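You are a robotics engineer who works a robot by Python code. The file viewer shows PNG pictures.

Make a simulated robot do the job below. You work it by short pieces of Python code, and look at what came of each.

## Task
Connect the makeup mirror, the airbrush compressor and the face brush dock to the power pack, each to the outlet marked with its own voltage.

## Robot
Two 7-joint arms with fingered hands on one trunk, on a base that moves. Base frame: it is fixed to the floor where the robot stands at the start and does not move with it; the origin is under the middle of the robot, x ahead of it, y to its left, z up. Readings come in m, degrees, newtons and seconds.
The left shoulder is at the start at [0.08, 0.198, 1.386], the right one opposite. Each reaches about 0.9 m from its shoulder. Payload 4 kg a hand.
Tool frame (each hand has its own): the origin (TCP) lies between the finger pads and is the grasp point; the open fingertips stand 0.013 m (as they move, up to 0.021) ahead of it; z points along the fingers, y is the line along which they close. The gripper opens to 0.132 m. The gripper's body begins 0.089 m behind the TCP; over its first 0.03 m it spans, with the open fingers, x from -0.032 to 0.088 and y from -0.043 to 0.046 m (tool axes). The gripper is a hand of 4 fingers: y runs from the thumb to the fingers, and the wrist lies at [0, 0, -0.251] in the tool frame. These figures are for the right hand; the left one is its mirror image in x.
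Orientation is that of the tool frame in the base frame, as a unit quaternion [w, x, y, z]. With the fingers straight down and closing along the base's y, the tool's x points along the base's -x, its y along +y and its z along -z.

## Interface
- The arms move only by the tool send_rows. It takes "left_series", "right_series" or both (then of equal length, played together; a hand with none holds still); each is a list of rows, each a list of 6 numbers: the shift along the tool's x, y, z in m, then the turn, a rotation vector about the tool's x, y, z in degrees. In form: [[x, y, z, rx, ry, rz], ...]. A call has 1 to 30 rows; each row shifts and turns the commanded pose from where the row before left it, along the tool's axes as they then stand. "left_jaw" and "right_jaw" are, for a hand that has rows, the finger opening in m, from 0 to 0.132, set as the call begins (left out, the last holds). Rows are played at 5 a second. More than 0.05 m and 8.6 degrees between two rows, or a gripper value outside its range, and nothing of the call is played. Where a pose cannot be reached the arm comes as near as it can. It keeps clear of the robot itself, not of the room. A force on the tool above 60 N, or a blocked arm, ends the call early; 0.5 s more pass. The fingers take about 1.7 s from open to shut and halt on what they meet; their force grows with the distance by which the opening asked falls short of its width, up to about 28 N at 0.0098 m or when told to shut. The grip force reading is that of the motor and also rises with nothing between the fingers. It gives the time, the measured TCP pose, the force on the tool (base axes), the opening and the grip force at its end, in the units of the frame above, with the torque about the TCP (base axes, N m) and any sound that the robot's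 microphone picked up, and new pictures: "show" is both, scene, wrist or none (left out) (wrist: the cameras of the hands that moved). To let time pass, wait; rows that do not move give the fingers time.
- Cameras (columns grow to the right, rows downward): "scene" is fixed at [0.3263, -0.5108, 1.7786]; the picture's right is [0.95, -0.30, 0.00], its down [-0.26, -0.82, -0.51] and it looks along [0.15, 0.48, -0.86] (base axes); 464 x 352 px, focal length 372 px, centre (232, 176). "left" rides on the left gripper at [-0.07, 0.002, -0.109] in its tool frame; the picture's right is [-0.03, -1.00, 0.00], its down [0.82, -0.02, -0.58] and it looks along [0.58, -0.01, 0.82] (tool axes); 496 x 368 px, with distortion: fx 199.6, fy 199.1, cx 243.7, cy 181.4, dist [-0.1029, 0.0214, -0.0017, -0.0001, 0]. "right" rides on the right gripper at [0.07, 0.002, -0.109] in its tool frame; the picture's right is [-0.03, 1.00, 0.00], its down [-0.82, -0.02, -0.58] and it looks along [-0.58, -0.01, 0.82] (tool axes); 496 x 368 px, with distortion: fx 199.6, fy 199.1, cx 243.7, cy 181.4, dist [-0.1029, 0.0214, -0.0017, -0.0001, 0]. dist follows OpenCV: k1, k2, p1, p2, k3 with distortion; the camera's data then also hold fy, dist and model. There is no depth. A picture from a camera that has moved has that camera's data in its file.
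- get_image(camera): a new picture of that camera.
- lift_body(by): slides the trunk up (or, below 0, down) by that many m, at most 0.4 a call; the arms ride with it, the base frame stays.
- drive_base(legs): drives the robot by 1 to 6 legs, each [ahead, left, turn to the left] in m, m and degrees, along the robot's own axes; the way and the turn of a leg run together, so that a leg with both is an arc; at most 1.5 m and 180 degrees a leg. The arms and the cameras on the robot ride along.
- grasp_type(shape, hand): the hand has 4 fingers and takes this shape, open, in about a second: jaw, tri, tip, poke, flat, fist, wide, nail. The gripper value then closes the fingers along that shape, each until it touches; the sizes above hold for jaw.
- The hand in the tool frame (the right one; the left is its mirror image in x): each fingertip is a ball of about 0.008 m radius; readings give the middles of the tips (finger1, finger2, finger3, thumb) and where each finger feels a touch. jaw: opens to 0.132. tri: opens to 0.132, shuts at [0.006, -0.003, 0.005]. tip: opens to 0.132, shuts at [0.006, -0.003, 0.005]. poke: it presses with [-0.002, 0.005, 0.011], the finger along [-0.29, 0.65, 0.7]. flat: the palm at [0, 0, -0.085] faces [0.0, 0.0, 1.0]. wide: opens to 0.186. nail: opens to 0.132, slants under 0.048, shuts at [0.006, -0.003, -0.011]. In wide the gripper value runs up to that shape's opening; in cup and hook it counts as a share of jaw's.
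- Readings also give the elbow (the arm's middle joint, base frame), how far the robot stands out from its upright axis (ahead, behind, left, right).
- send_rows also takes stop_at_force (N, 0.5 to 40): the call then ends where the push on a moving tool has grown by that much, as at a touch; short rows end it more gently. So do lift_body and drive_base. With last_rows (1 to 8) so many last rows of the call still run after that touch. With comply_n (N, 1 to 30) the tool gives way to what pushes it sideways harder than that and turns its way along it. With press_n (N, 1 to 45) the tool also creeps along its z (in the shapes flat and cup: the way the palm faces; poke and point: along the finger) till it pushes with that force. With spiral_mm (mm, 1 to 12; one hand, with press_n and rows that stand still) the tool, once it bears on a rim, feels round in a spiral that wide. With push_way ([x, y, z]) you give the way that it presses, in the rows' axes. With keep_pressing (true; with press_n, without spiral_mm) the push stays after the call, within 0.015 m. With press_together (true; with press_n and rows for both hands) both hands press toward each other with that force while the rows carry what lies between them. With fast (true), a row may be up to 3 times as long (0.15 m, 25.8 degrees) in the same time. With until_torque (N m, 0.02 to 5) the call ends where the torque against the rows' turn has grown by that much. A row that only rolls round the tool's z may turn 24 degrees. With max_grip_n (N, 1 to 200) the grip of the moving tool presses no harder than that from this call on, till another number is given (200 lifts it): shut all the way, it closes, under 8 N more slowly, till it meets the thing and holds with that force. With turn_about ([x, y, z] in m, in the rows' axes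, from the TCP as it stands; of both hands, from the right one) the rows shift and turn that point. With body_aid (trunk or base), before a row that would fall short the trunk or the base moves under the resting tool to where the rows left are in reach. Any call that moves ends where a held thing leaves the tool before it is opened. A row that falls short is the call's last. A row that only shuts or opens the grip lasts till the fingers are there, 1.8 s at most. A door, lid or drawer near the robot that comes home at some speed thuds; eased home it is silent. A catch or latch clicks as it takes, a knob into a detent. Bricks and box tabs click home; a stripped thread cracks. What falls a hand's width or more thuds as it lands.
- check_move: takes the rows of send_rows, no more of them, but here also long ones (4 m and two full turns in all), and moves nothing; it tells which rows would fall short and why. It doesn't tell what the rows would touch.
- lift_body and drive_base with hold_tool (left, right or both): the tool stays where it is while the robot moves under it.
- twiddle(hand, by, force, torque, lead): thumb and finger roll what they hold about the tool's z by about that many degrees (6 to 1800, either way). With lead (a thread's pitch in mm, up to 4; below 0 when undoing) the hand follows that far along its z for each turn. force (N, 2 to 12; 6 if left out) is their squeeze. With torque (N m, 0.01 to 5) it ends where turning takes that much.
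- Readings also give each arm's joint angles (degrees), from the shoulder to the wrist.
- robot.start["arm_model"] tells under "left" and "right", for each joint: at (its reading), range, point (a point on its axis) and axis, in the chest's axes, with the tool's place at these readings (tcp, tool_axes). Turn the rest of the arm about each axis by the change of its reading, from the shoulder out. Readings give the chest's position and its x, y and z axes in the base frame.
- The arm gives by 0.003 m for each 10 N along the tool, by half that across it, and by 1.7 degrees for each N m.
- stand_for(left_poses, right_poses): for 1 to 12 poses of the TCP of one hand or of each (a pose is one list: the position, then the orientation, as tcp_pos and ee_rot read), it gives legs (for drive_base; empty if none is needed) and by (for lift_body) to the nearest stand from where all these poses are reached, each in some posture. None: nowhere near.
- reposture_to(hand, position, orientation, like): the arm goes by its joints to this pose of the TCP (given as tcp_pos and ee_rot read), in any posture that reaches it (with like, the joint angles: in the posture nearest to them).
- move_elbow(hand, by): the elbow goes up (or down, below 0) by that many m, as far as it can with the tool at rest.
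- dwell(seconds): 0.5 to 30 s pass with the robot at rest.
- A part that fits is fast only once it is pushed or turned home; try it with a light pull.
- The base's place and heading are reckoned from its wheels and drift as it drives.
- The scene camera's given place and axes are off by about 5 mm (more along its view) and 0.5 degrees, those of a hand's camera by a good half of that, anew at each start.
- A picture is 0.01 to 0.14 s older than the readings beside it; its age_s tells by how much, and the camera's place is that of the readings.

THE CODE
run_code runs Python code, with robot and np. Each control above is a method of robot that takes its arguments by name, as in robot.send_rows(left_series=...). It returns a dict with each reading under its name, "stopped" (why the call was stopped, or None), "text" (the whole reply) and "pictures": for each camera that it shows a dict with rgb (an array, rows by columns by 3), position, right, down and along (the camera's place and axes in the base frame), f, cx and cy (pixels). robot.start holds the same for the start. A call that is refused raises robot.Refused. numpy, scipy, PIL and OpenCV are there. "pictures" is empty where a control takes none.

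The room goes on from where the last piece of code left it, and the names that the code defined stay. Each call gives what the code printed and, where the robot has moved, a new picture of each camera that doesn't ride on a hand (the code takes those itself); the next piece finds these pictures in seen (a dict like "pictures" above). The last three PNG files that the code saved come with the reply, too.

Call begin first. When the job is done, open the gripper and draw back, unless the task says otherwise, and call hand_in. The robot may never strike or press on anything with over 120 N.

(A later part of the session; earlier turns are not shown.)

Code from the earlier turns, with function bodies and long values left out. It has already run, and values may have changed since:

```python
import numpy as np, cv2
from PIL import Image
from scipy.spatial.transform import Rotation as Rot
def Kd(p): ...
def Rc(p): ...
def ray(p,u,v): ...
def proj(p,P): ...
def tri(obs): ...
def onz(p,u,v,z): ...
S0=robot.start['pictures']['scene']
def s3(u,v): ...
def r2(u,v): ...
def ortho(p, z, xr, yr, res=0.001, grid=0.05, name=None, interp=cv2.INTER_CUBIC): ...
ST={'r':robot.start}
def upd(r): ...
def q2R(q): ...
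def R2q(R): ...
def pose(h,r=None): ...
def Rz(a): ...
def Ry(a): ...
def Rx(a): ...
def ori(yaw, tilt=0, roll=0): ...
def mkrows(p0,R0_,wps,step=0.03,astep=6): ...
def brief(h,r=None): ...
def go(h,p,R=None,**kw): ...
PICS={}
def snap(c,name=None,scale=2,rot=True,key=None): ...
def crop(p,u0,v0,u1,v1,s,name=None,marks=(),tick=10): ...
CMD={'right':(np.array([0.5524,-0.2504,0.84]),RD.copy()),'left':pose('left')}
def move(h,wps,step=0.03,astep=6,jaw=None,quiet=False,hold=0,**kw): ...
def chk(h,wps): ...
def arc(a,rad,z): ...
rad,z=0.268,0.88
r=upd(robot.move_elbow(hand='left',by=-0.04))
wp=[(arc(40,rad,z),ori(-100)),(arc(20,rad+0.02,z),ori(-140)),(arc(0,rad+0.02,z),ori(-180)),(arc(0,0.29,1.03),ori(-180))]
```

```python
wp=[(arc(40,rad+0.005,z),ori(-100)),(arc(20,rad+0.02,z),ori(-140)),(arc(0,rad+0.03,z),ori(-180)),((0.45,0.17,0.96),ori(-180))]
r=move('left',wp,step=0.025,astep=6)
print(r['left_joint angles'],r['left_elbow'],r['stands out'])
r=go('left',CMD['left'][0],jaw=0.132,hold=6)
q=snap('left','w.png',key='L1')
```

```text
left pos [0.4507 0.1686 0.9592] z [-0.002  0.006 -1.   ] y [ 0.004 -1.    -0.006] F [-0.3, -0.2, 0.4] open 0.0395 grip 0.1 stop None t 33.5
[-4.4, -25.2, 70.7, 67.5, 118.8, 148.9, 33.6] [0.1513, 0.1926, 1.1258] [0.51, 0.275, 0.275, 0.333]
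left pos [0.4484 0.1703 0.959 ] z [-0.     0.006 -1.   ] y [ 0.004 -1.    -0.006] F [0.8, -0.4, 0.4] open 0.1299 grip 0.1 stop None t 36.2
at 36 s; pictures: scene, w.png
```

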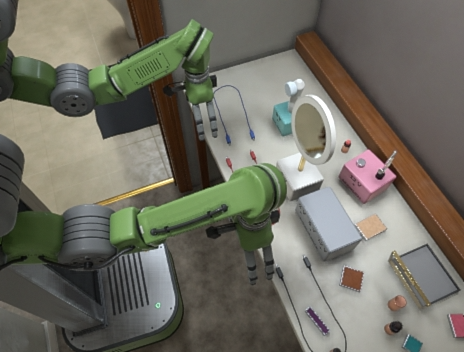

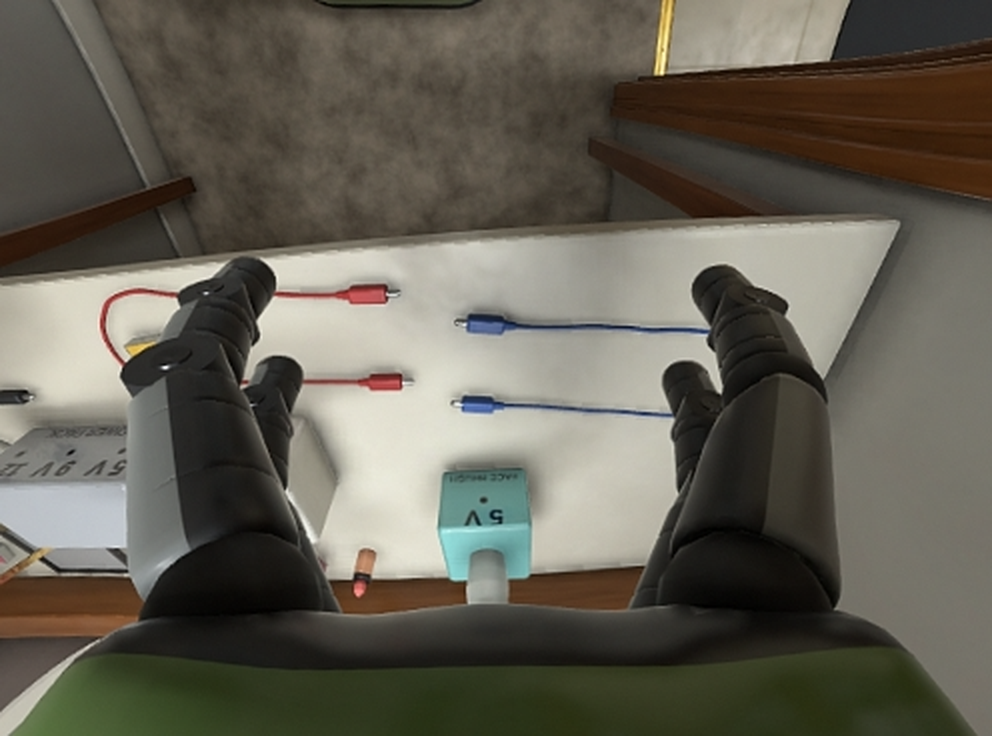

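```python
from scipy.optimize import least_squares
crop(S0,270,70,350,180,9,'c.png')
print(tri([s3(872,265),(PICS['L1'],243,300)]))
r=upd(robot.drive_base(legs=[[0.13,0,0]]));print(r['text'])
CMD['left']=pose('left');CMD['right']=pose('right')
```

```text
(array([0.7273, 0.1876, 0.9344]), [array([-0.5,  5.4]), array([6.4, 8. ])])
clock: 38.2
left_tcp_pos: [0.5832, 0.1692, 0.9588]
left_ee_rot: [-0.002, 1.0, 0.0, -0.001]
left_wrist_force: [-0.1, 0.3, -0.3]
left_moment: [-0.01, -0.01, -0.01]
left_opening: 0.1299
left_grip_force: 0.1
left_shape: jaw
left_fingertips: [[-0.0185, 0.074, 0.0047], [0.0177, 0.0735, 0.0052], [0.0179, -0.0739, 0.0051], [-0.0181, -0.0744, 0.0052]]
left_joint angles: [-4.3, -25.4, 70.8, 67.7, 118.8, 148.9, 33.6]
left_elbow: [0.2843, 0.1891, 1.1265]
right_tcp_pos: [0.5839, -0.2506, 0.9986]
right_ee_rot: [-0.001, 0.002, 1.0, 0.001]
right_wrist_force: [1.4, -0.1, -0.1]
right_moment: [0.0, -0.01, 0.0]
right_opening: 0.1306
right_grip_force: 0.2
right_shape: jaw
right_fingertips: [[0.0181, 0.0731, 0.0059], [-0.018, 0.0741, 0.0045], [-0.0183, -0.0739, 0.0048], [0.0184, -0.0735, 0.0039]]
right_joint angles: [8.0, -28.4, 85.3, 57.4, 116.8, 151.6, 18.8]
right_elbow: [0.2915, -0.2098, 1.1582]
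trunk travel left (down, up): [-0.779, 0.061]
robot x, y, heading: [0.1317, 0.0007, -0.0]
stands out: [0.511, 0.275, 0.275, 0.333]
chest position: [0.1368, -0.0004, 1.3696]
chest axes: [[1.0, -0.0034, -0.0032], [0.0034, 1.0, 0.0002], [0.0032, -0.0002, 1.0]]
stops so far: 1
at 38 s; pictures: scene, c.png
```

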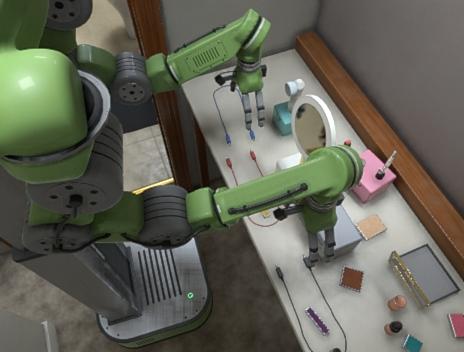

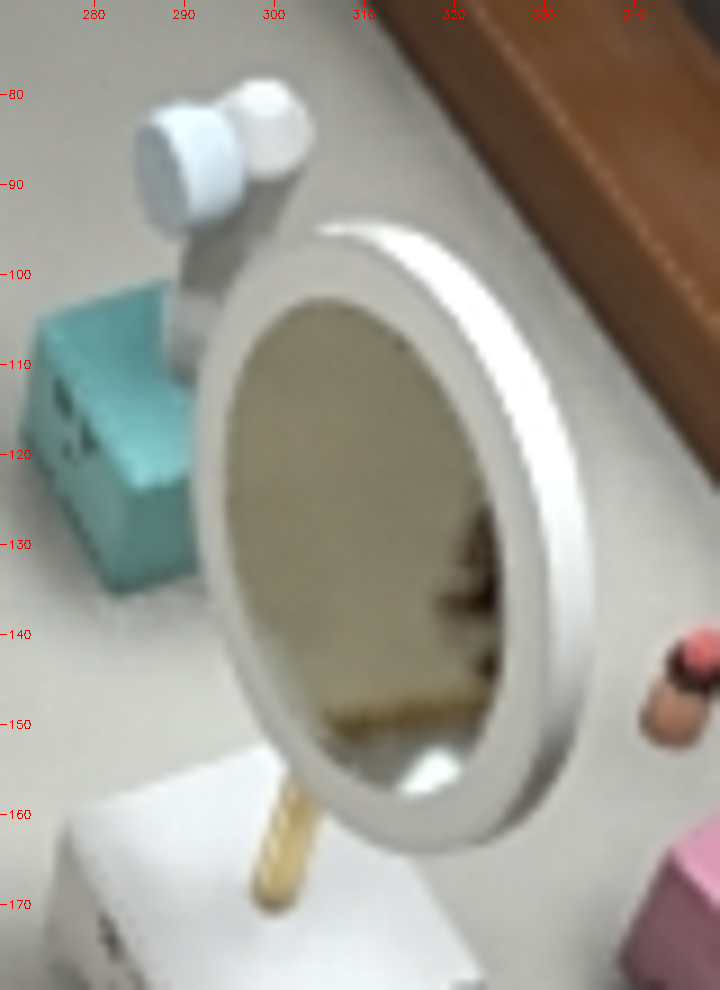

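```python
pts=[(305,95.3),(298,98.5),(293,108),(291,122),(292.5,135),(296,147),(302,156),(310,162),(317,164),(324,161),(329,153),(330.5,140),(329.5,128),(326,116),(320,105),(312,97.5)]
def f(x):
    z,Rr,yaw,tilt,dy=x
    n=Rz(yaw)@Ry(tilt)@np.array([1,0,0.]);c=np.array([0.681,-0.033+dy,z])-0.007*n
    res=[]
    for u,v in pts:
        o,r=ray(S0,u,v);P=o+r*((c-o)@n)/(r@n);res.append(np.linalg.norm(P-c)-Rr)
    return np.array(res+[dy*0.3])
s=least_squares(f,[1.03,0.085,0,0,0],x_scale=[.01,.01,5,5,.01]);print(s.x,np.abs(s.fun).max())
ims=[]
views=[('v1',(0.62,-0.24,0.96),ori(5)),('v2',(0.58,-0.21,0.86),ori(5,15)),('v3',(0.55,-0.17,0.84),ori(-15,30)),('v4',(0.58,-0.27,0.87),ori(30,20))]
for k,p,R in views:
    r=go('right',p,R,step=0.025,hold=2)
    ims.append(snap('right',key=k)['rgb'])
Image.fromarray(np.vstack([np.hstack(ims[:2]),np.hstack(ims[2:])])).resize((1488,1104),Image.LANCZOS).save('w.png')
```

```text
[1.0452 0.0852 4.9332 9.0608 0.0006] 0.002529394894697584
right pos [ 0.6183 -0.2408  0.9619] z [ 0.    -0.002 -1.   ] y [-0.09   0.996 -0.002] F [0.8, -0.5, -1.2] open 0.1306 grip 0.0 stop None t 39.4
right pos [ 0.5787 -0.2113  0.8598] z [ 0.259  0.021 -0.966] y [-0.087  0.996 -0.001] F [0.1, -0.3, 0.1] open 0.1306 grip 0.0 stop None t 41.0
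right pos [ 0.5488 -0.1705  0.8409] z [ 0.483 -0.134 -0.865] y [ 0.26   0.966 -0.004] F [-0.1, 0.0, -0.2] open 0.1306 grip 0.1 stop None t 42.5
right pos [ 0.5605 -0.2111  0.8553] z [ 0.437  0.011 -0.9  ] y [-0.063  0.998 -0.019] F [0.3, 0.3, -0.2] open 0.1306 grip 0.1 stop stopped in row 5 (right hand): the arm was blocked (arm near the robot's body); the commanded pose is now the measured one t 43.9
at 44 s; pictures: scene, w.png
```

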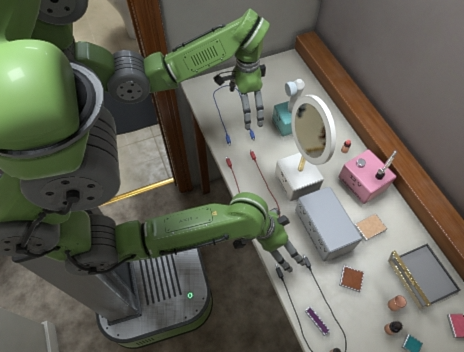

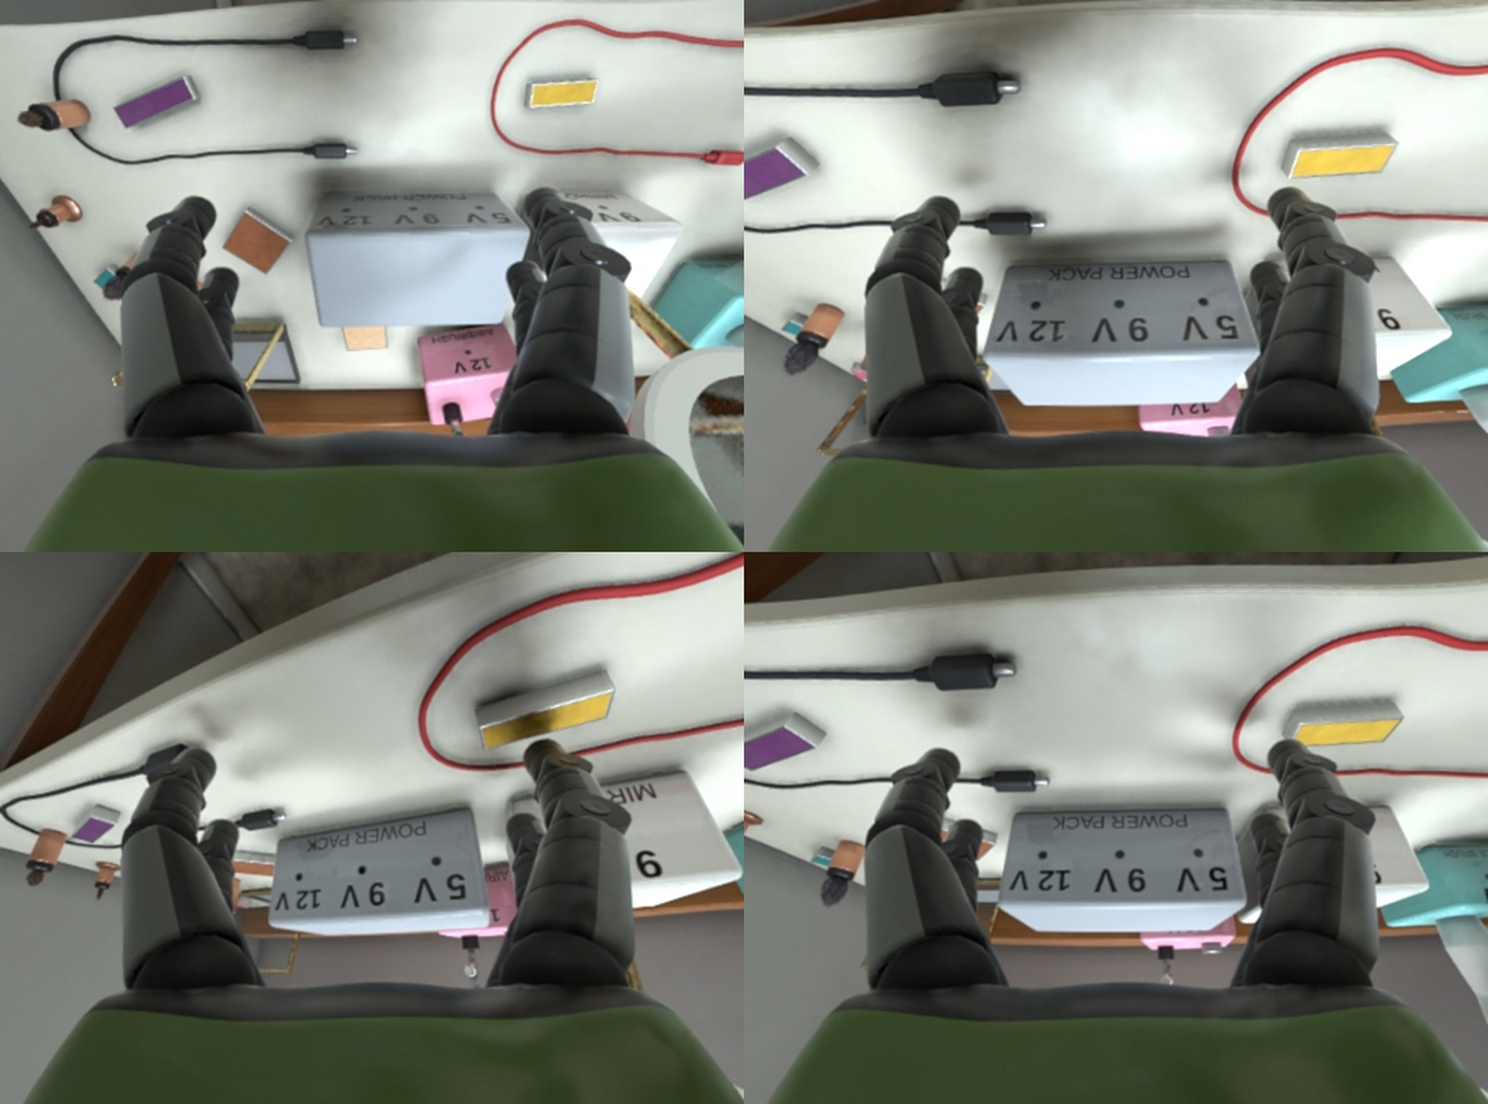

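```python
_move=move
def move(h,wps,step=0.03,astep=6,force=False,**kw):
    if not force:
        p,R=CMD[h];rows=mkrows(p,R,wps,step,astep)
        if len(rows)>30: rows=mkrows(p,R,wps,0.08,15)
        t=robot.check_move(**{h+'_series':rows})['text']
        if 'every row is in reach' not in t: raise RuntimeError(t)
    return _move(h,wps,step=step,astep=astep,**kw)
ims=[]
views=[('v5',(0.60,-0.24,0.90),ori(40,0)),('v6',(0.57,-0.25,0.87),ori(88,0)),('v7',(0.57,-0.25,0.88),ori(0,0)),('v8',(0.58,-0.25,0.89),ori(-50,0))]
for k,p,R in views:
    r=go('right',p,R,step=0.025,hold=2);print(r['right_joint angles'])
    ims.append(snap('right',key=k)['rgb'])
Image.fromarray(np.vstack([np.hstack(ims[:2]),np.hstack(ims[2:])])).resize((1488,1104),Image.LANCZOS).save('w.png')
```

```text
right pos [ 0.6013 -0.2407  0.8987] z [-0.001  0.002 -1.   ] y [-0.645  0.765  0.002] F [-0.6, -0.9, 0.6] open 0.1306 grip 0.0 stop None t 46.2
[6.1, -21.0, 66.0, 55.6, 136.2, 125.1, -0.4]
!! off by [ 0.0084 -0.0115  0.0092] 5.029060571920384
clock: 48.7
left_tcp_pos: [0.5798, 0.1671, 0.9593]
left_ee_rot: [-0.004, 1.0, 0.0, -0.001]
left_wrist_force: [0.0, 0.0, 0.8]
left_mean force: [-0.47, 0.1, -0.12]
left_moment: [-0.02, -0.02, -0.02]
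left_opening: 0.1299
left_grip_force: 0.0
left_shape: jaw
left_fingertips: [[-0.0185, 0.074, 0.0047], [0.0177, 0.0735, 0.0052], [0.0179, -0.0739, 0.0051], [-0.0181, -0.0744, 0.0052]]
left_joint angles: [-4.2, -24.3, 67.5, 68.8, 120.9, 146.4, 35.5]
left_elbow: [0.2851, 0.1912, 1.1304]
right_tcp_pos: [0.5784, -0.2615, 0.8792]
right_ee_rot: [0.02, -0.672, 0.739, -0.025]
right_wrist_force: [4.0, -22.0, 1
right pos [ 0.5784 -0.2615  0.8792] z [ 0.063 -0.01  -0.998] y [-0.993  0.094 -0.064] F [4.0, -22.0, 15.8] open 0.1316 grip 0.1 stop None t 48.7
[9.1, -30.1, 69.0, 58.4, 141.8, 114.9, -42.1]
right pos [ 0.5716 -0.2505  0.8786] z [ 0.002  0.    -1.   ] y [0. 1. 0.] F [0.5, 0.6, -0.1] open 0.131 grip 0.1 stop None t 52.2
[8.2, -24.4, 58.9, 65.5, 136.7, 124.1, 38.3]
right pos [ 0.5794 -0.2486  0.8874] z [-0.006  0.005 -1.   ] y [ 0.763  0.647 -0.002] F [-7.4, 1.2, -1.3] open 0.1314 grip 0.0 stop None t 54.9
[7.9, -19.1, 52.1, 70.1, 133.2, 130.0, 84.7]
at 55 s; pictures: scene, w.png
```

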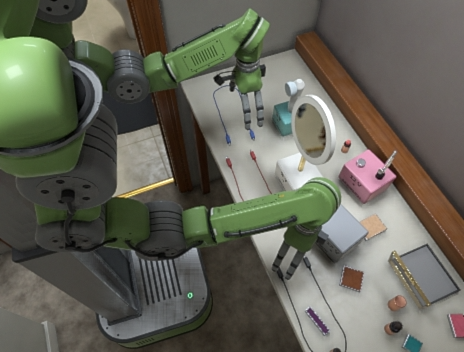

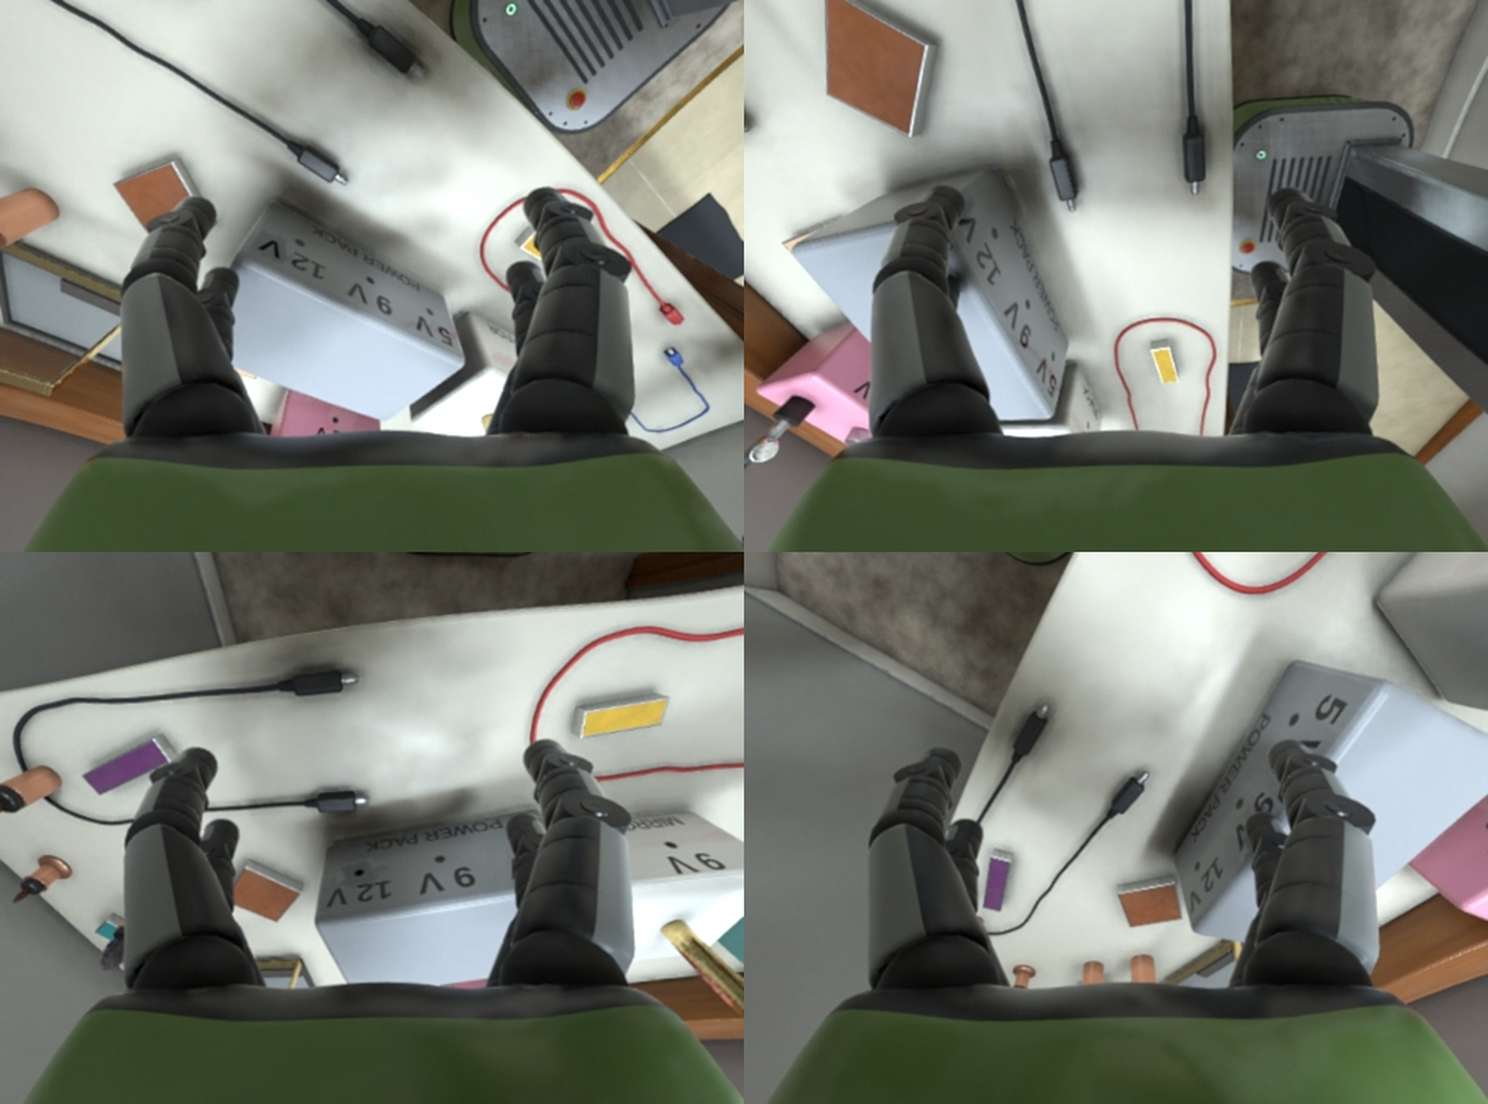

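```python
r=go('right',(0.565,-0.25,0.90),step=0.01)
r=go('right',(0.56,-0.25,0.96),step=0.02)
r=go('right',(0.60,-0.24,0.96),ori(5),step=0.02,hold=2)
q=snap('right','w.png',key='v9')
ortho(q,0.868,(0.55,0.9),(-0.4,0.05),0.0005,name='o2.png');
ortho(PICS['v1'],0.868,(0.55,0.9),(-0.4,0.05),0.0005,name='o1.png');
```

```text
right pos [ 0.5667 -0.2483  0.8997] z [ 0.004  0.005 -1.   ] y [0.765 0.643 0.006] F [-0.2, 0.3, 0.5] open 0.1318 grip 0.0 stop None t 55.8
right pos [ 0.5617 -0.25    0.9585] z [ 0.004  0.005 -1.   ] y [0.765 0.644 0.006] F [0.0, 0.0, 0.9] open 0.1317 grip 0.0 stop None t 57.0
right pos [ 0.6013 -0.2407  0.9596] z [-0.004 -0.    -1.   ] y [-0.088  0.996  0.   ] F [-0.5, -0.5, -0.1] open 0.1317 grip 0.1 stop None t 59.4
at 59 s; pictures: scene, w.png, o2.png, o1.png
```

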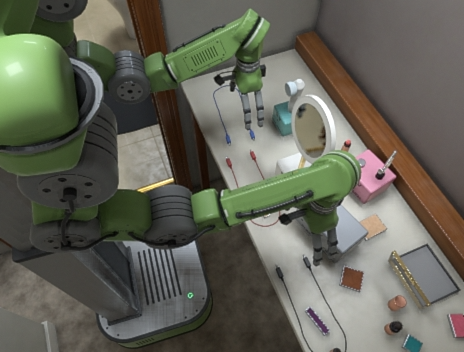

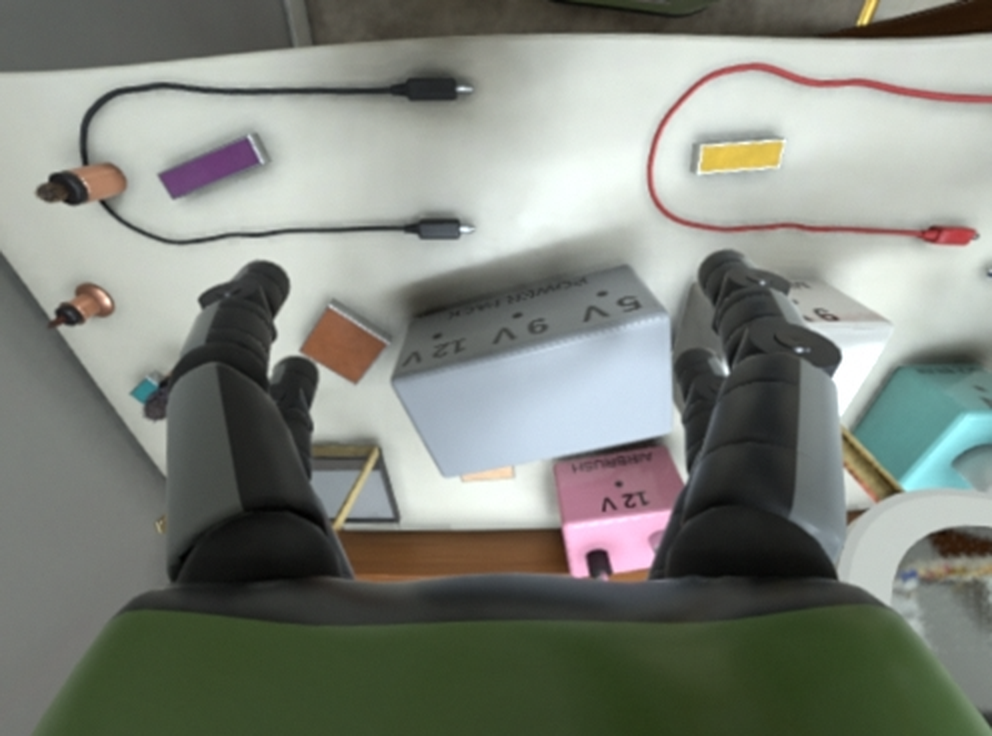

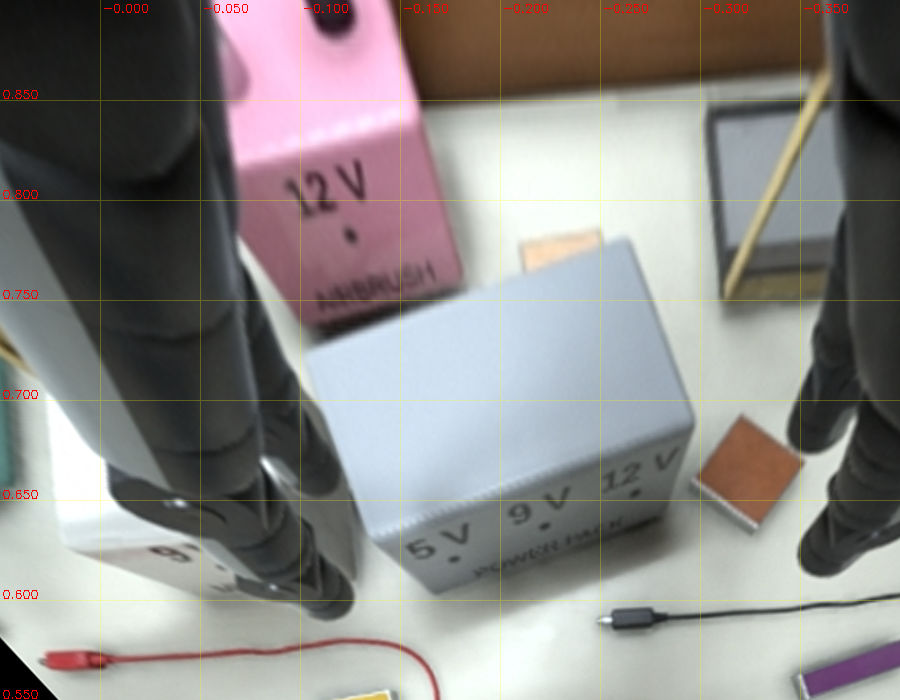

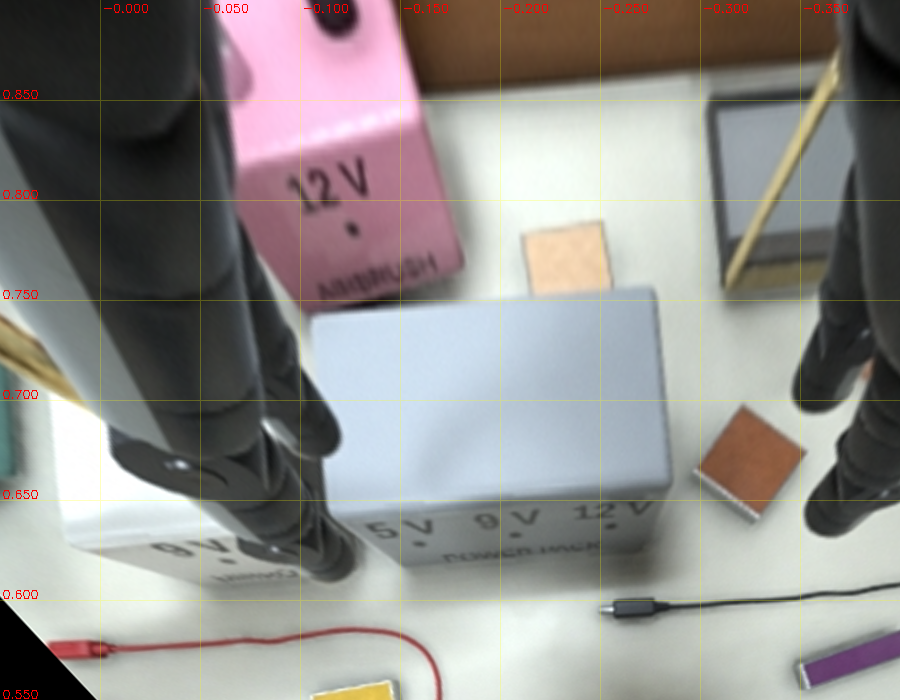

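```python
def toolcam(h):
    sg=1 if h=='right' else -1
    return None
p_,R_=pose('right');q=PICS['v9']
CAMT={'pos':R_.T@(q['position']-p_),'R':R_.T@Rc(q)}
print(CAMT)
def tool_on_x(u,v,x):
    o,r=ray(q,u,v);o=R_.T@(o-p_);r=R_.T@r
    return o+r*(x-o[0])/r[0]
for nm,uv in dict(tipR=(268,136),d1=(283,140),kn=(345,175),kn_out=(372,178),base=(372,270),tipL=(227,136),knL=(150,180),outL=(121,190),baseL=(130,270),ntip=(268,147),nkn=(365,165),nout=(400,172)).items(): print(nm,tool_on_x(*uv,0.018))
ortho(PICS['v9'],0.797,(0.48,0.85),(-0.62,-0.1),0.0005,name='o2.png');
L2=snap('left','w.png',key='L2')
ortho(L2,0.868,(0.55,0.9),(-0.15,0.35),0.0005,name='o1.png');
```

```text
{'pos': array([ 0.0703,  0.0014, -0.1078]), 'R': array([[-0.025 , -0.8162, -0.5772],
       [ 0.9997, -0.0211, -0.0134],
       [-0.0012, -0.5774,  0.8165]])}
tipR [0.018  0.0165 0.0184]
d1 [0.018  0.0254 0.0113]
kn [ 0.018   0.0485 -0.0304]
kn_out [ 0.018   0.0607 -0.0334]
base [ 0.018   0.0366 -0.0791]
tipL [ 0.018  -0.0111  0.02  ]
knL [ 0.018  -0.0447 -0.0311]
outL [ 0.018  -0.0557 -0.0387]
baseL [ 0.018  -0.0332 -0.0777]
ntip [0.018  0.0148 0.0014]
nkn [ 0.018   0.0633 -0.0215]
nout [ 0.018   0.0784 -0.0288]
at 59 s; pictures: o2.png, w.png, o1.png
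```

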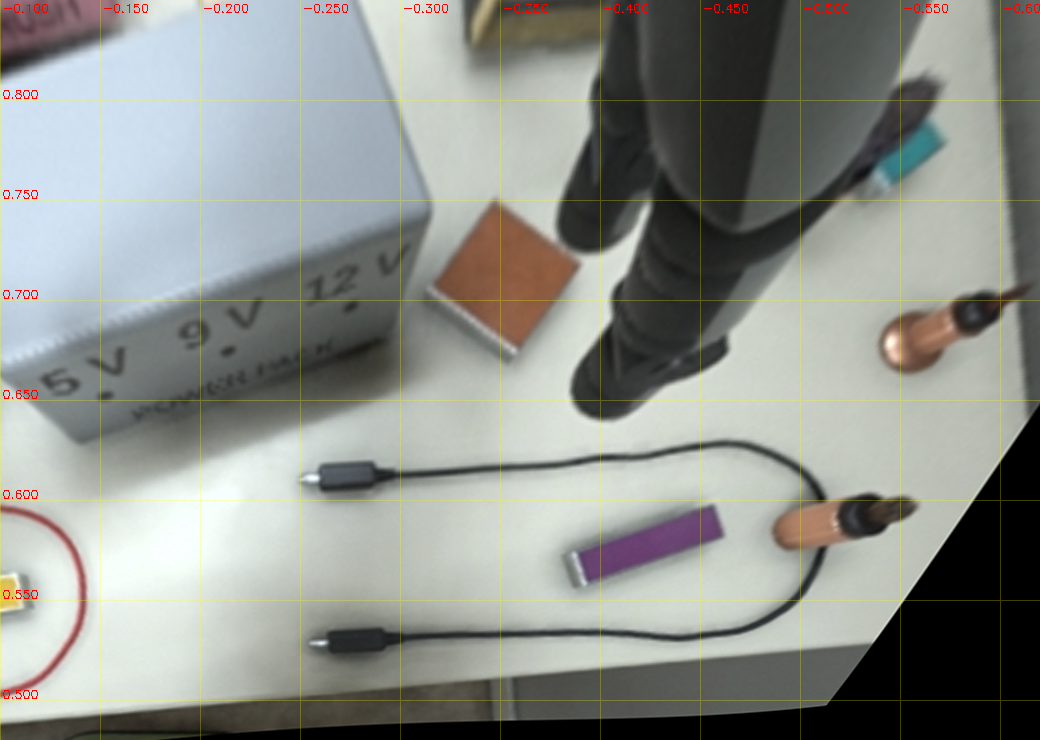

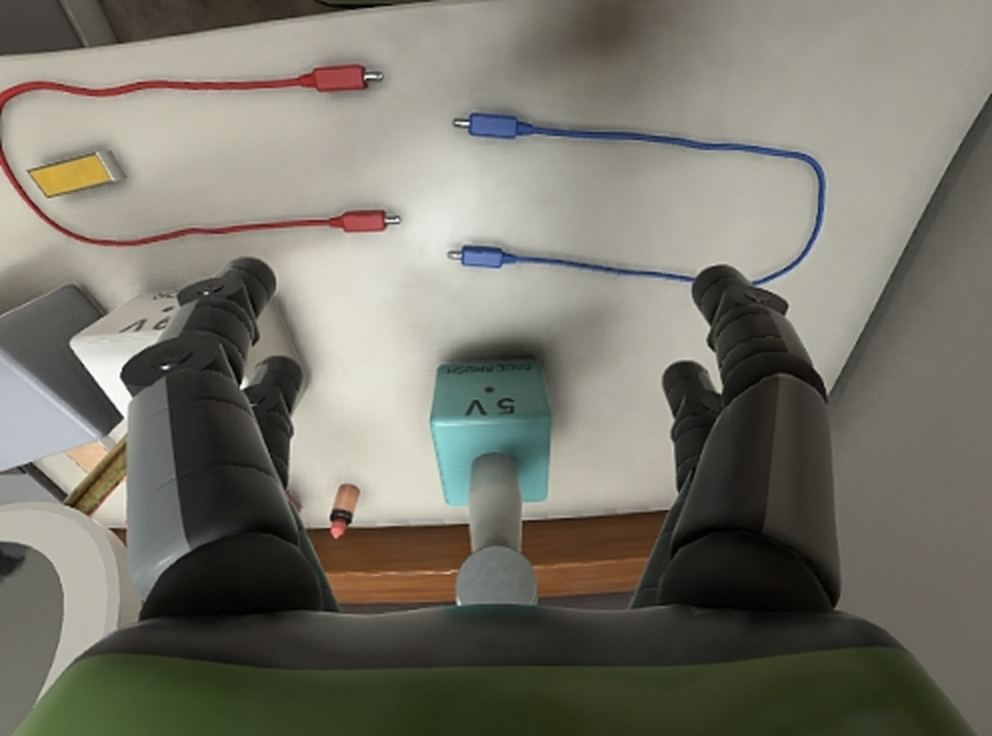

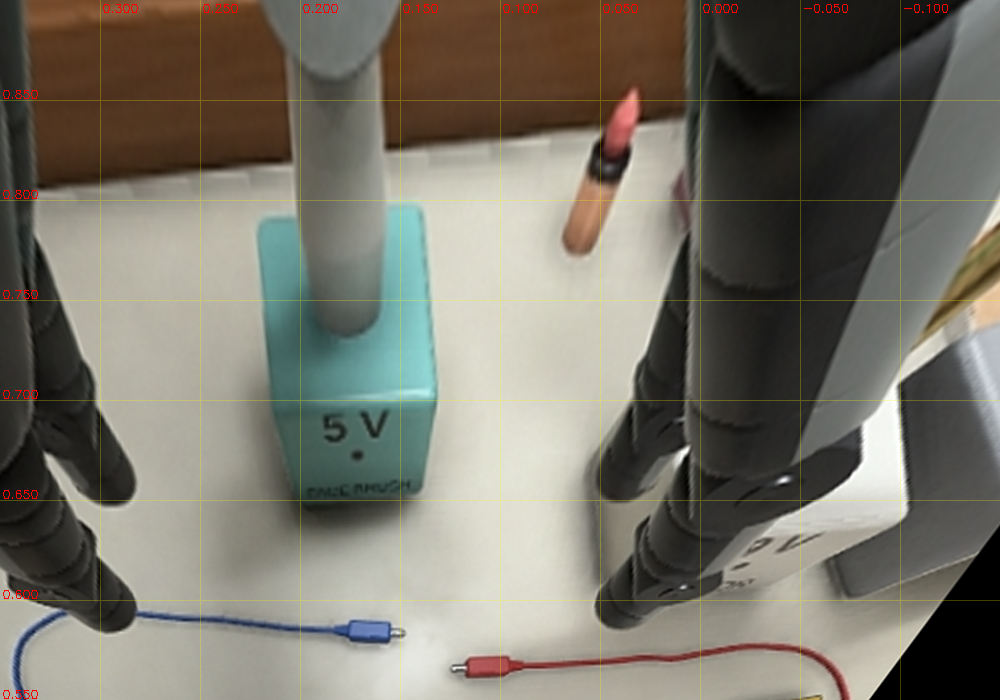

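```python
def sample(p,P):
    uv=proj(p,P.reshape(-1,3)).astype(np.float32)
    return cv2.remap(np.ascontiguousarray(p['rgb']),uv[:,0].reshape(P.shape[:2]),uv[:,1].reshape(P.shape[:2]),cv2.INTER_CUBIC)
def plane_grid(c,e1,e2,h1,h2,res):
    a=np.arange(h1,-h1-1e-9,-res);b=np.arange(h2,-h2-1e-9,-res)
    return np.array(c)[None,None]+a[:,None,None]*np.array(e1)[None,None]+b[None,:,None]*np.array(e2)[None,None]
def tile(p,c,hue,dh=10,smin=90):
    G=plane_grid(c,[1,0,0],[0,1,0],0.05,0.05,0.0005);im=sample(p,G)
    hsv=cv2.cvtColor(im,cv2.COLOR_RGB2HSV).astype(int)
    m=((np.abs((hsv[...,0]-hue+90)%180-90)<dh)&(hsv[...,1]>smin)&(hsv[...,2]>50)).astype(np.uint8)
    n,l,st,ce=cv2.connectedComponentsWithStats(m)
    if n<2:return None,0,im
    k=1+np.argmax(st[1:,4]);P=G[l==k].mean(0)
    return proj(p,P)[0],st[k,4]*0.25,im
def hole(p,c,yaw,hw=0.008,show=False):
    e2=Rz(yaw)@np.array([0,1,0.]);G=plane_grid(c,[0,0,1],e2,hw,hw,0.0002);im=sample(p,G)
    g=im.astype(float).mean(2);bg=np.percentile(g,65)
    cc=len(g)//2;gs=cv2.GaussianBlur(g,(0,0),6);w=int(0.004/0.0002);sub=gs[cc-w:cc+w,cc-w:cc+w]
    i,j=np.unravel_index(sub.argmin(),sub.shape);i+=cc-w;j+=cc-w
    m=(g<(bg+gs[i,j])/2).astype(np.uint8);n,l=cv2.connectedComponents(m);mm=l==l[i,j]
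    P=G[mm].mean(0);return proj(p,P)[0],2*np.sqrt(mm.sum()/np.pi)*0.2,im
T={'yel':((0.552,-0.09,0.805),22,10,110),'pur':((0.577,-0.42,0.805),145,15,70),'brn':((0.706,-0.35,0.803),10,8,100)}
OBS={}
for k in ['v1','v2','v3','v4','v5','v6','v7','v8','v9']:
    for n,(c,hue,dh,sm) in T.items():
        uv,a,_=tile(PICS[k],c,hue,dh,sm);print(k,n,uv,round(a),end=' | ');OBS[k,n]=(uv,a)
    print()
def g(k,u,v): return (PICS[k],(u%744+.5)/1.5-.5,(v%552+.5)/1.5-.5)
H0={'12':tri([g('v1',346,210),g('v2',1036,304),g('v3',298,877),g('v4',1043,855)]),'9':tri([g('v1',412,209),g('v2',1119,303),g('v3',362,870),g('v4',1120,854)]),'5':tri([g('v1',478,208),g('v2',1203,302),g('v3',436,861),g('v4',1198,853)])}
for k in H0:print(k,H0[k])
```

```text
v1 yel [375.4011  61.9966] 626 | v1 pur [101.522   68.5408] 936 | v1 brn [170.1894 162.7431] 2348 | 
v2 yel [398.2669 107.1845] 710 | v2 pur [ 15.0036 115.4812] 610 | v2 brn None 0 | 
v3 yel [361.8368 113.2806] 740 | v3 pur [ 61.1052 185.5668] 833 | v3 brn [168.6461 210.8608] 1540 | 
v4 yel [400.5007 120.2381] 741 | v4 pur [ 17.8349 131.468 ] 853 | v4 brn [159.6412 197.3032] 139 | 
v5 yel [354.8954 164.5574] 96 | v5 pur None 0 | v5 brn [101.3254 129.3692] 1412 | 
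v6 yel [280.6218 243.9838] 564 | v6 pur None 0 | v6 brn [85.7135 46.5032] 2579 | 
v7 yel [415.4855 110.383 ] 695 | v7 pur [ 82.4785 144.1029] 985 | v7 brn [174.4916 229.6196] 2379 | 
v8 yel None 0 | v8 pur [167.3188 222.1419] 921 | v8 brn [270.9638 236.2777] 2404 | 
v9 yel [370.1353  77.8369] 620 | v9 pur [103.8523  83.9725] 938 | v9 brn [170.7947 173.3614] 2356 | 
12 (array([ 0.6499, -0.2555,  0.8386]), [array([ 0.9, -0.1]), array([-1.5,  1.3]), array([-0.1, -0.3]), array([ 0.4, -0.8])])
9 (array([ 0.6456, -0.2007,  0.8383]), [array([1.3, 0.1]), array([-1.4,  1.2]), array([-0.5, -0.5]), array([ 0.3, -0.7])])
5 (array([ 0.6402, -0.146 ,  0.8388]), [array([ 1.4, -0. ]), array([-1.6,  0.7]), array([-0.5, -0.2]), array([ 0.3, -0.7])])
at 59 s; pictures: none, as the robot has not moved
```

```python
obs=[]
good={'yel':['v1','v2','v6','v7','v9','v4'],'pur':['v1','v3','v7','v8','v9'],'brn':['v1','v6','v7','v8','v9']}
for n in good:
    for k in good[n]: obs.append((k,n,OBS[k,n][0],0.8))
for n in H0:
    for k in ['v1','v2','v3','v4','v5']:
        uv,d,_=hole(PICS[k],H0[n][0],5);print(k,n,uv,round(d,1));obs.append((k,n,uv,0.4))
# barrel roots (where the metal meets the body)
bl={'pa':dict(v1=(343,40),v2=(1000,88),v4=(995,668),v6=(1193,181),v7=(341,680),v8=(1039,716)),'pb':dict(v1=(345,151),v2=(1031,224),v3=(276,817),v4=(1035,781),v5=(335,174),v6=(1069,199),v7=(354,801),v8=(1140,782))}
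for n in bl:
    for k,uv in bl[n].items(): obs.append((k,n,np.array(g(k,*uv)[1:]),1.2))
names=sorted({o[1] for o in obs});vs=sorted({o[0] for o in obs})
X0=np.array([tri([(PICS[o[0]],*o[2]) for o in obs if o[1]==n])[0] for n in names])
def adj(p,d):
    R=Rc(p);q=dict(p);R2=R@Rot.from_rotvec(np.radians(d[3:6])).as_matrix()
    q['position']=np.array(p['position'])+R@d[:3]*1e-3;q['right'],q['down'],q['along']=R2.T;return q
def fb(x):
    d=x[:6];dv=x[6:6+6*len(vs)].reshape(-1,6);X=X0+x[6+6*len(vs):].reshape(-1,3)*1e-3
    P={k:adj(PICS[k],d+dv[i]) for i,k in enumerate(vs)}
    r=[(proj(P[k],X[names.index(n)])[0]-uv)/s for k,n,uv,s in obs]
    return np.r_[np.ravel(r),d/[3,3,3,.3,.3,.3],(dv/[.6,.6,.6,.12,.12,.12]).ravel()]
s=least_squares(fb,np.zeros(6+6*len(vs)+3*len(names)),loss='soft_l1')
C=np.linalg.inv(s.jac.T@s.jac)
print(s.x[:6],np.sqrt(np.diag(C))[:6],np.sqrt(np.mean(s.fun[:2*len(obs)]**2)))
print(s.x[6:6+6*len(vs)].reshape(-1,6).round(2))
print(dict(zip(names,X0+s.x[6+6*len(vs):].reshape(-1,3)*1e-3)))
DCAM={'right':s.x[:6].copy(),'left':np.zeros(6)}
```

```text
v1 12 [230.3613 139.6798] 7.4
v2 12 [194.0064 202.9751] 6.6
v3 12 [198.9409 216.2849] 6.0
v4 12 [198.6981 201.6352] 6.2
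v5 12 [199.3995 161.2263] 7.0
v1 9 [275.0025 138.6812] 7.2
v2 9 [249.6151 202.1898] 6.5
v3 9 [240.9389 211.6224] 6.0
v4 9 [250.0711 201.1713] 6.4
v5 9 [246.2765 186.2857] 6.8
v1 5 [319.1546 137.9537] 7.4
v2 5 [305.6958 200.759 ] 6.4
v3 5 [290.4014 205.7085] 6.3
v4 5 [302.3987 200.2344] 6.4
v5 5 [286.0426 207.4017] 7.1
[-1.7036  0.6847 -0.0608 -0.0566  0.      0.0657] [1.1113 1.4752 1.8994 0.2019 0.2515 0.2531] 0.2953298717887615
[[ 0.41 -0.08 -0.39  0.04  0.07  0.02]
 [-1.09  0.49 -0.23 -0.05 -0.09  0.02]
 [-0.37  0.03 -0.15 -0.   -0.08  0.01]
 [ 0.23 -0.39  0.33  0.04  0.03 -0.02]
 [ 0.08  0.24  0.15 -0.03  0.01 -0.  ]
 [-0.09 -0.27  0.06  0.03 -0.01  0.01]
 [ 0.39 -0.32  0.07  0.03  0.06 -0.  ]
 [-0.09  0.1   0.06 -0.02 -0.02 -0.  ]
 [ 0.02  0.25  0.07 -0.05  0.   -0.01]]
{'12': array([ 0.6502, -0.2577,  0.8394]), '5': array([ 0.64  , -0.148 ,  0.8398]), '9': array([ 0.6452, -0.2028,  0.8396]), 'brn': array([ 0.7074, -0.3505,  0.808 ]), 'pa': array([ 0.5308, -0.265 ,  0.8024]), 'pb': array([ 0.6115, -0.2607,  0.8032]), 'pur': array([ 0.5775, -0.4187,  0.8084]), 'yel': array([ 0.5507, -0.0911,  0.8099])}
at 59 s; pictures: none, as the robot has not moved
```

```python
ZT=0.797
_snap=snap
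def snap(c,name=None,scale=2,key=None):
    q=_snap(c,name,scale)
    if c in DCAM:
        raw=q;q=adj(q,DCAM[c]);q['raw']=raw;q['tcp']=pose(c)
    if key:PICS[key]=q
    return q
BOX={'pack':[(0.705,-0.200,0.8335),(0.050,0.085,0.0365),19.5],
 'mbase':[(0.681,-0.033,0.8335),(0.052,0.052,0.0365),4.9],
 'comp':[(0.874,-0.100,0.8335),(0.047,0.056,0.0365),15],
 'dock':[(0.742,0.175,0.8335),(0.042,0.042,0.0365),3],
 'palette':[(0.89,-0.40,0.84),(0.075,0.08,0.06),5],
 'rail':[(1.04,-0.05,0.82),(0.095,0.7,0.04),4.8],
 'wallL':[(0.70,0.60,1.0),(0.36,0.10,1.0),4.8],'wallR':[(0.6,-0.735,1.0),(0.6,0.1,1.0),4.8],'wallB':[(1.1,0,1.0),(0.1,0.8,1.0),4.8],
 'table':[(0.71,-0.05,ZT-0.02),(0.235,0.56,0.02),4.8]}
CAP={'stem':[(0.681,-0.033,0.87),(0.681,-0.033,0.96),0.006],'airbrush':[(0.885,-0.12,0.87),(0.89,-0.115,1.0),0.014],
 'brush':[(0.745,0.177,0.87),(0.745,0.177,0.985),0.018],'bhead':[(0.722,0.177,0.975),(0.745,0.177,0.975),0.022],
 'kabuki':[(0.584,-0.497,0.8),(0.584,-0.497,0.865),0.012],'b2':[(0.68,-0.555,0.8),(0.68,-0.555,0.87),0.015],'b3':[(0.735,-0.49,0.8),(0.735,-0.49,0.87),0.015],'b4':[(0.775,-0.445,0.8),(0.775,-0.445,0.85),0.016],
 'lipstick':[(0.87,0.025,0.8),(0.87,0.025,0.86),0.01]}
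RING=[np.array([0.684,-0.033,1.045]),4.9,0.087,0.018]
def sdf(P):
    out={}
    for k,(c,hs,yaw) in BOX.items():
        q=np.abs((P-c)@Rz(yaw))-hs;out[k]=np.linalg.norm(np.maximum(q,0),axis=1)+np.minimum(q.max(1),0)
    for k,(a,b,r) in CAP.items():
        a=np.array(a);b=np.array(b);t=np.clip((P-a)@(b-a)/((b-a)@(b-a)),0,1);out[k]=np.linalg.norm(P-a-t[:,None]*(b-a),axis=1)-r
    l=(P-RING[0])@Rz(RING[1]);q=np.stack([np.abs(l[:,0])-RING[3],np.hypot(l[:,1],l[:,2])-RING[2]],1)
    out['ring']=np.linalg.norm(np.maximum(q,0),axis=1)+np.minimum(q.max(1),0)
    return out
def seg(a,b,r0,r1,n,tag):
    return [(np.array(a)+(np.array(b)-np.array(a))*t,r0+(r1-r0)*t,tag) for t in np.linspace(0,1,n)]
def hand_spheres(h,w,shape='jaw'):
    S=[];sg=1 if h=='right' else -1
    ty=w/2+0.008;tz=0.005 if not(shape=='nail' and w<0.048) else -0.011
    ky=0.048+(0.066-0.048)*min(w,0.132)/0.132 if tz>0 else 0.063;kz=-0.032 if tz>0 else -0.025
    for x in (0.018,-0.018):
        for s_ in (1,-1):
            S+=seg((x,s_*ty,tz),(x,s_*ky,kz),0.008,0.013,6,'finger')+seg((x,s_*ky,kz),(x,s_*0.033,-0.085),0.013,0.016,4,'prox')
    for z in (-0.11,-0.135,-0.16):
        for x in (-0.014,0.014):
            for y in (-0.025,0,0.025): S.append((np.array([x,y,z]),0.023,'body'))
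    S+=seg((sg*0.035,0,-0.125),(sg*0.072,0,-0.115),0.022,0.022,3,'cam')
    S+=seg((0,0,-0.19),(0,0,-0.26),0.045,0.058,3,'wrist')
    return S
def world_spheres(h,p,R,w,shape='jaw'):
    S=hand_spheres(h,w,shape);P=np.array([s[0] for s in S])@R.T+p;rr=[s[1] for s in S];tg=[s[2] for s in S]
    W=p+R@np.array([0,0,-0.251]);ch=np.array(ST['r']['chest position']);sh=ch+[0.079,0.198 if h=='left' else -0.198,0]
    d=sh-W;d[2]=0;d/=np.linalg.norm(d)
    for t in (0.05,0.1,0.15,0.2,0.25):
        for el in (0.0,0.45):
            P=np.vstack([P,W+t*(d*np.cos(el)+np.array([0,0,np.sin(el)]))]);rr.append(0.052);tg.append('forearm')
    return P,np.array(rr),tg
def clearance(h,poses,w,ignore=(),other=True):
    best={};shape=ST['r'][h+'_shape'];o='left' if h=='right' else 'right'
    Po,ro,to=world_spheres(o,*pose(o),max(ST['r'][o+'_opening'],0),ST['r'][o+'_shape'])
    for p,R in poses:
        P,rr,tg=world_spheres(h,p,R,w,shape);D=sdf(P)
        if other: D['otherarm']=(np.linalg.norm(P[:,None]-Po[None],axis=2)-ro[None]).min(1)
        for k,d in D.items():
            d=d-rr
            if k in ignore: d=np.where([t in('finger',) for t in tg],1,d)
            i=d.argmin()
            if k not in best or d[i]<best[k][0]:best[k]=(round(float(d[i]),4),tg[i])
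    return sorted([(v[0],k,v[1]) for k,v in best.items()])
def path_poses(p,R,wps):
    out=[(p,R)]
    for row in mkrows(p,R,wps,0.01,4):
        p=p+R@np.array(row[:3]);R=R@Rot.from_rotvec(np.radians(row[3:])).as_matrix();out.append((p,R))
    return out
def move(h,wps,step=0.03,astep=6,force=False,ignore=(),margin=0.006,**kw):
    p,R=CMD[h]
    ws=[max(ST['r'][h+'_opening'],0)]+([kw['jaw']] if kw.get('jaw') is not None else [])
    for w in ws:
        c=clearance(h,path_poses(p,R,wps)[1:],w,ignore)
        if c[0][0]<margin: raise RuntimeError('clearance %s w=%.3f'%(c[:3],w))
    if not force:
        rows=mkrows(p,R,wps,step,astep)
        if len(rows)>30: rows=mkrows(p,R,wps,0.08,15)
        t=robot.check_move(**{h+'_series':rows})['text']
        if 'every row is in reach' not in t: raise RuntimeError(t)
    if not kw.get('quiet'):print('  clear',c[:2])
    return _move(h,wps,step=step,astep=astep,**kw)
# test with the two bad poses and some planned ones
BOX['pack'][0],BOX['pack'][2]=(0.696,-0.196,0.8335),4.8
print(clearance('right',[(np.array((0.57,-0.25,0.87)),ori(88))],0.132)[:2])
BOX['pack'][0],BOX['pack'][2]=(0.705,-0.200,0.8335),19.5
print(clearance('right',[(np.array((0.58,-0.25,0.89)),ori(-50))],0.132)[:2])
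print(clearance('right',[(np.array((0.71,-0.214,0.85)),ori(109.5))],0.132)[:4])
for roll in (0,15,25,35):print(roll,clearance('right',[(np.array((0.779,-0.124,0.843)),ori(15,0,roll))],0.012)[:4])
for tilt in (0,10,20):print(tilt,clearance('right',[(np.array((0.60,-0.04,0.843)),ori(5,tilt))],0.012)[:4])
```

```text
[(-0.0035, 'pack', 'finger'), (0.06, 'table', 'finger')]
[(0.0094, 'pack', 'finger'), (0.08, 'table', 'finger')]
[(0.0062, 'pack', 'finger'), (0.04, 'table', 'finger'), (0.0465, 'ring', 'wrist'), (0.0606, 'comp', 'finger')]
0 [(-0.0247, 'ring', 'forearm'), (-0.0004, 'mbase', 'finger'), (0.0108, 'pack', 'finger'), (0.0204, 'comp', 'finger')]
15 [(0.0098, 'pack', 'finger'), (0.0107, 'mbase', 'finger'), (0.02, 'comp', 'finger'), (0.0223, 'ring', 'forearm')]
25 [(0.0084, 'pack', 'prox'), (0.0182, 'mbase', 'finger'), (0.0192, 'comp', 'prox'), (0.0276, 'table', 'finger')]
35 [(0.0075, 'pack', 'prox'), (0.0198, 'comp', 'prox'), (0.0253, 'mbase', 'finger'), (0.0259, 'table', 'finger')]
0 [(-0.0008, 'mbase', 'finger'), (0.0083, 'ring', 'wrist'), (0.033, 'table', 'finger'), (0.0356, 'pack', 'finger')]
10 [(0.0027, 'mbase', 'finger'), (0.03, 'table', 'finger'), (0.0374, 'pack', 'finger'), (0.0487, 'ring', 'body')]
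20 [(0.0027, 'mbase', 'finger'), (0.0271, 'table', 'finger'), (0.0392, 'pack', 'finger'), (0.0551, 'stem', 'finger')]
at 59 s; pictures: none, as the robot has not moved
```

```python
for k in ['pack','mbase','comp','dock']:
    c,hs,y=BOX[k];BOX[k]=[(c[0],c[1],0.837),(hs[0],hs[1],0.04),y]
def oriL(yaw,tilt=0,roll=0): return ori(yaw,tilt,roll)@Rz(180)
def O(h,*a): return ori(*a) if h=='right' else oriL(*a)
CMD['left']=(CMD['left'][0],oriL(0))
r=go('left',(0.55,0.33,0.98),oriL(0),jaw=0.03)
r=move('right',[((0.56,-0.2,0.95),ori(20)),((0.56,0.0,0.92),ori(70)),((0.58,0.078,0.86),ori(90))],jaw=0.04,hold=2)
q=snap('right','w.png',key='r1a')
ortho(q,ZT+0.005,(0.47,0.66),(0.0,0.22),0.0002,grid=0.01,name='o.png');
print(r['right_joint angles'],r['right_fingertips'])
```

```text
clear [(0.0892, 'ring', 'finger'), (0.0901, 'wallL', 'finger')]
left pos [0.5473 0.3299 0.9817] z [ 0.     0.004 -1.   ] y [ 0.    -1.    -0.004] F [0.1, -0.4, 0.3] open 0.0355 grip 0.1 stop None t 61.2
Traceback (most recent call last):
  File "code23", line 8, in <module>
    r=move('right',[((0.56,-0.2,0.95),ori(20)),((0.56,0.0,0.92),ori(70)),((0.58,0.078,0.86),ori(90))],jaw=0.04,hold=2)
  File "code22", line 77, in move
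    if c[0][0]<margin: raise RuntimeError('clearance %s w=%.3f'%(c[:3],w))
                       ^^^^^^^^^^^^^^^^^^^^^^^^^^^^^^^^^^^^^^^^^^^^^^^^^^^
RuntimeError: clearance [(-0.0027, 'mbase', 'finger'), (0.0241, 'ring', 'finger'), (0.0324, 'stem', 'finger')] w=0.132
at 61 s; pictures: scene
```

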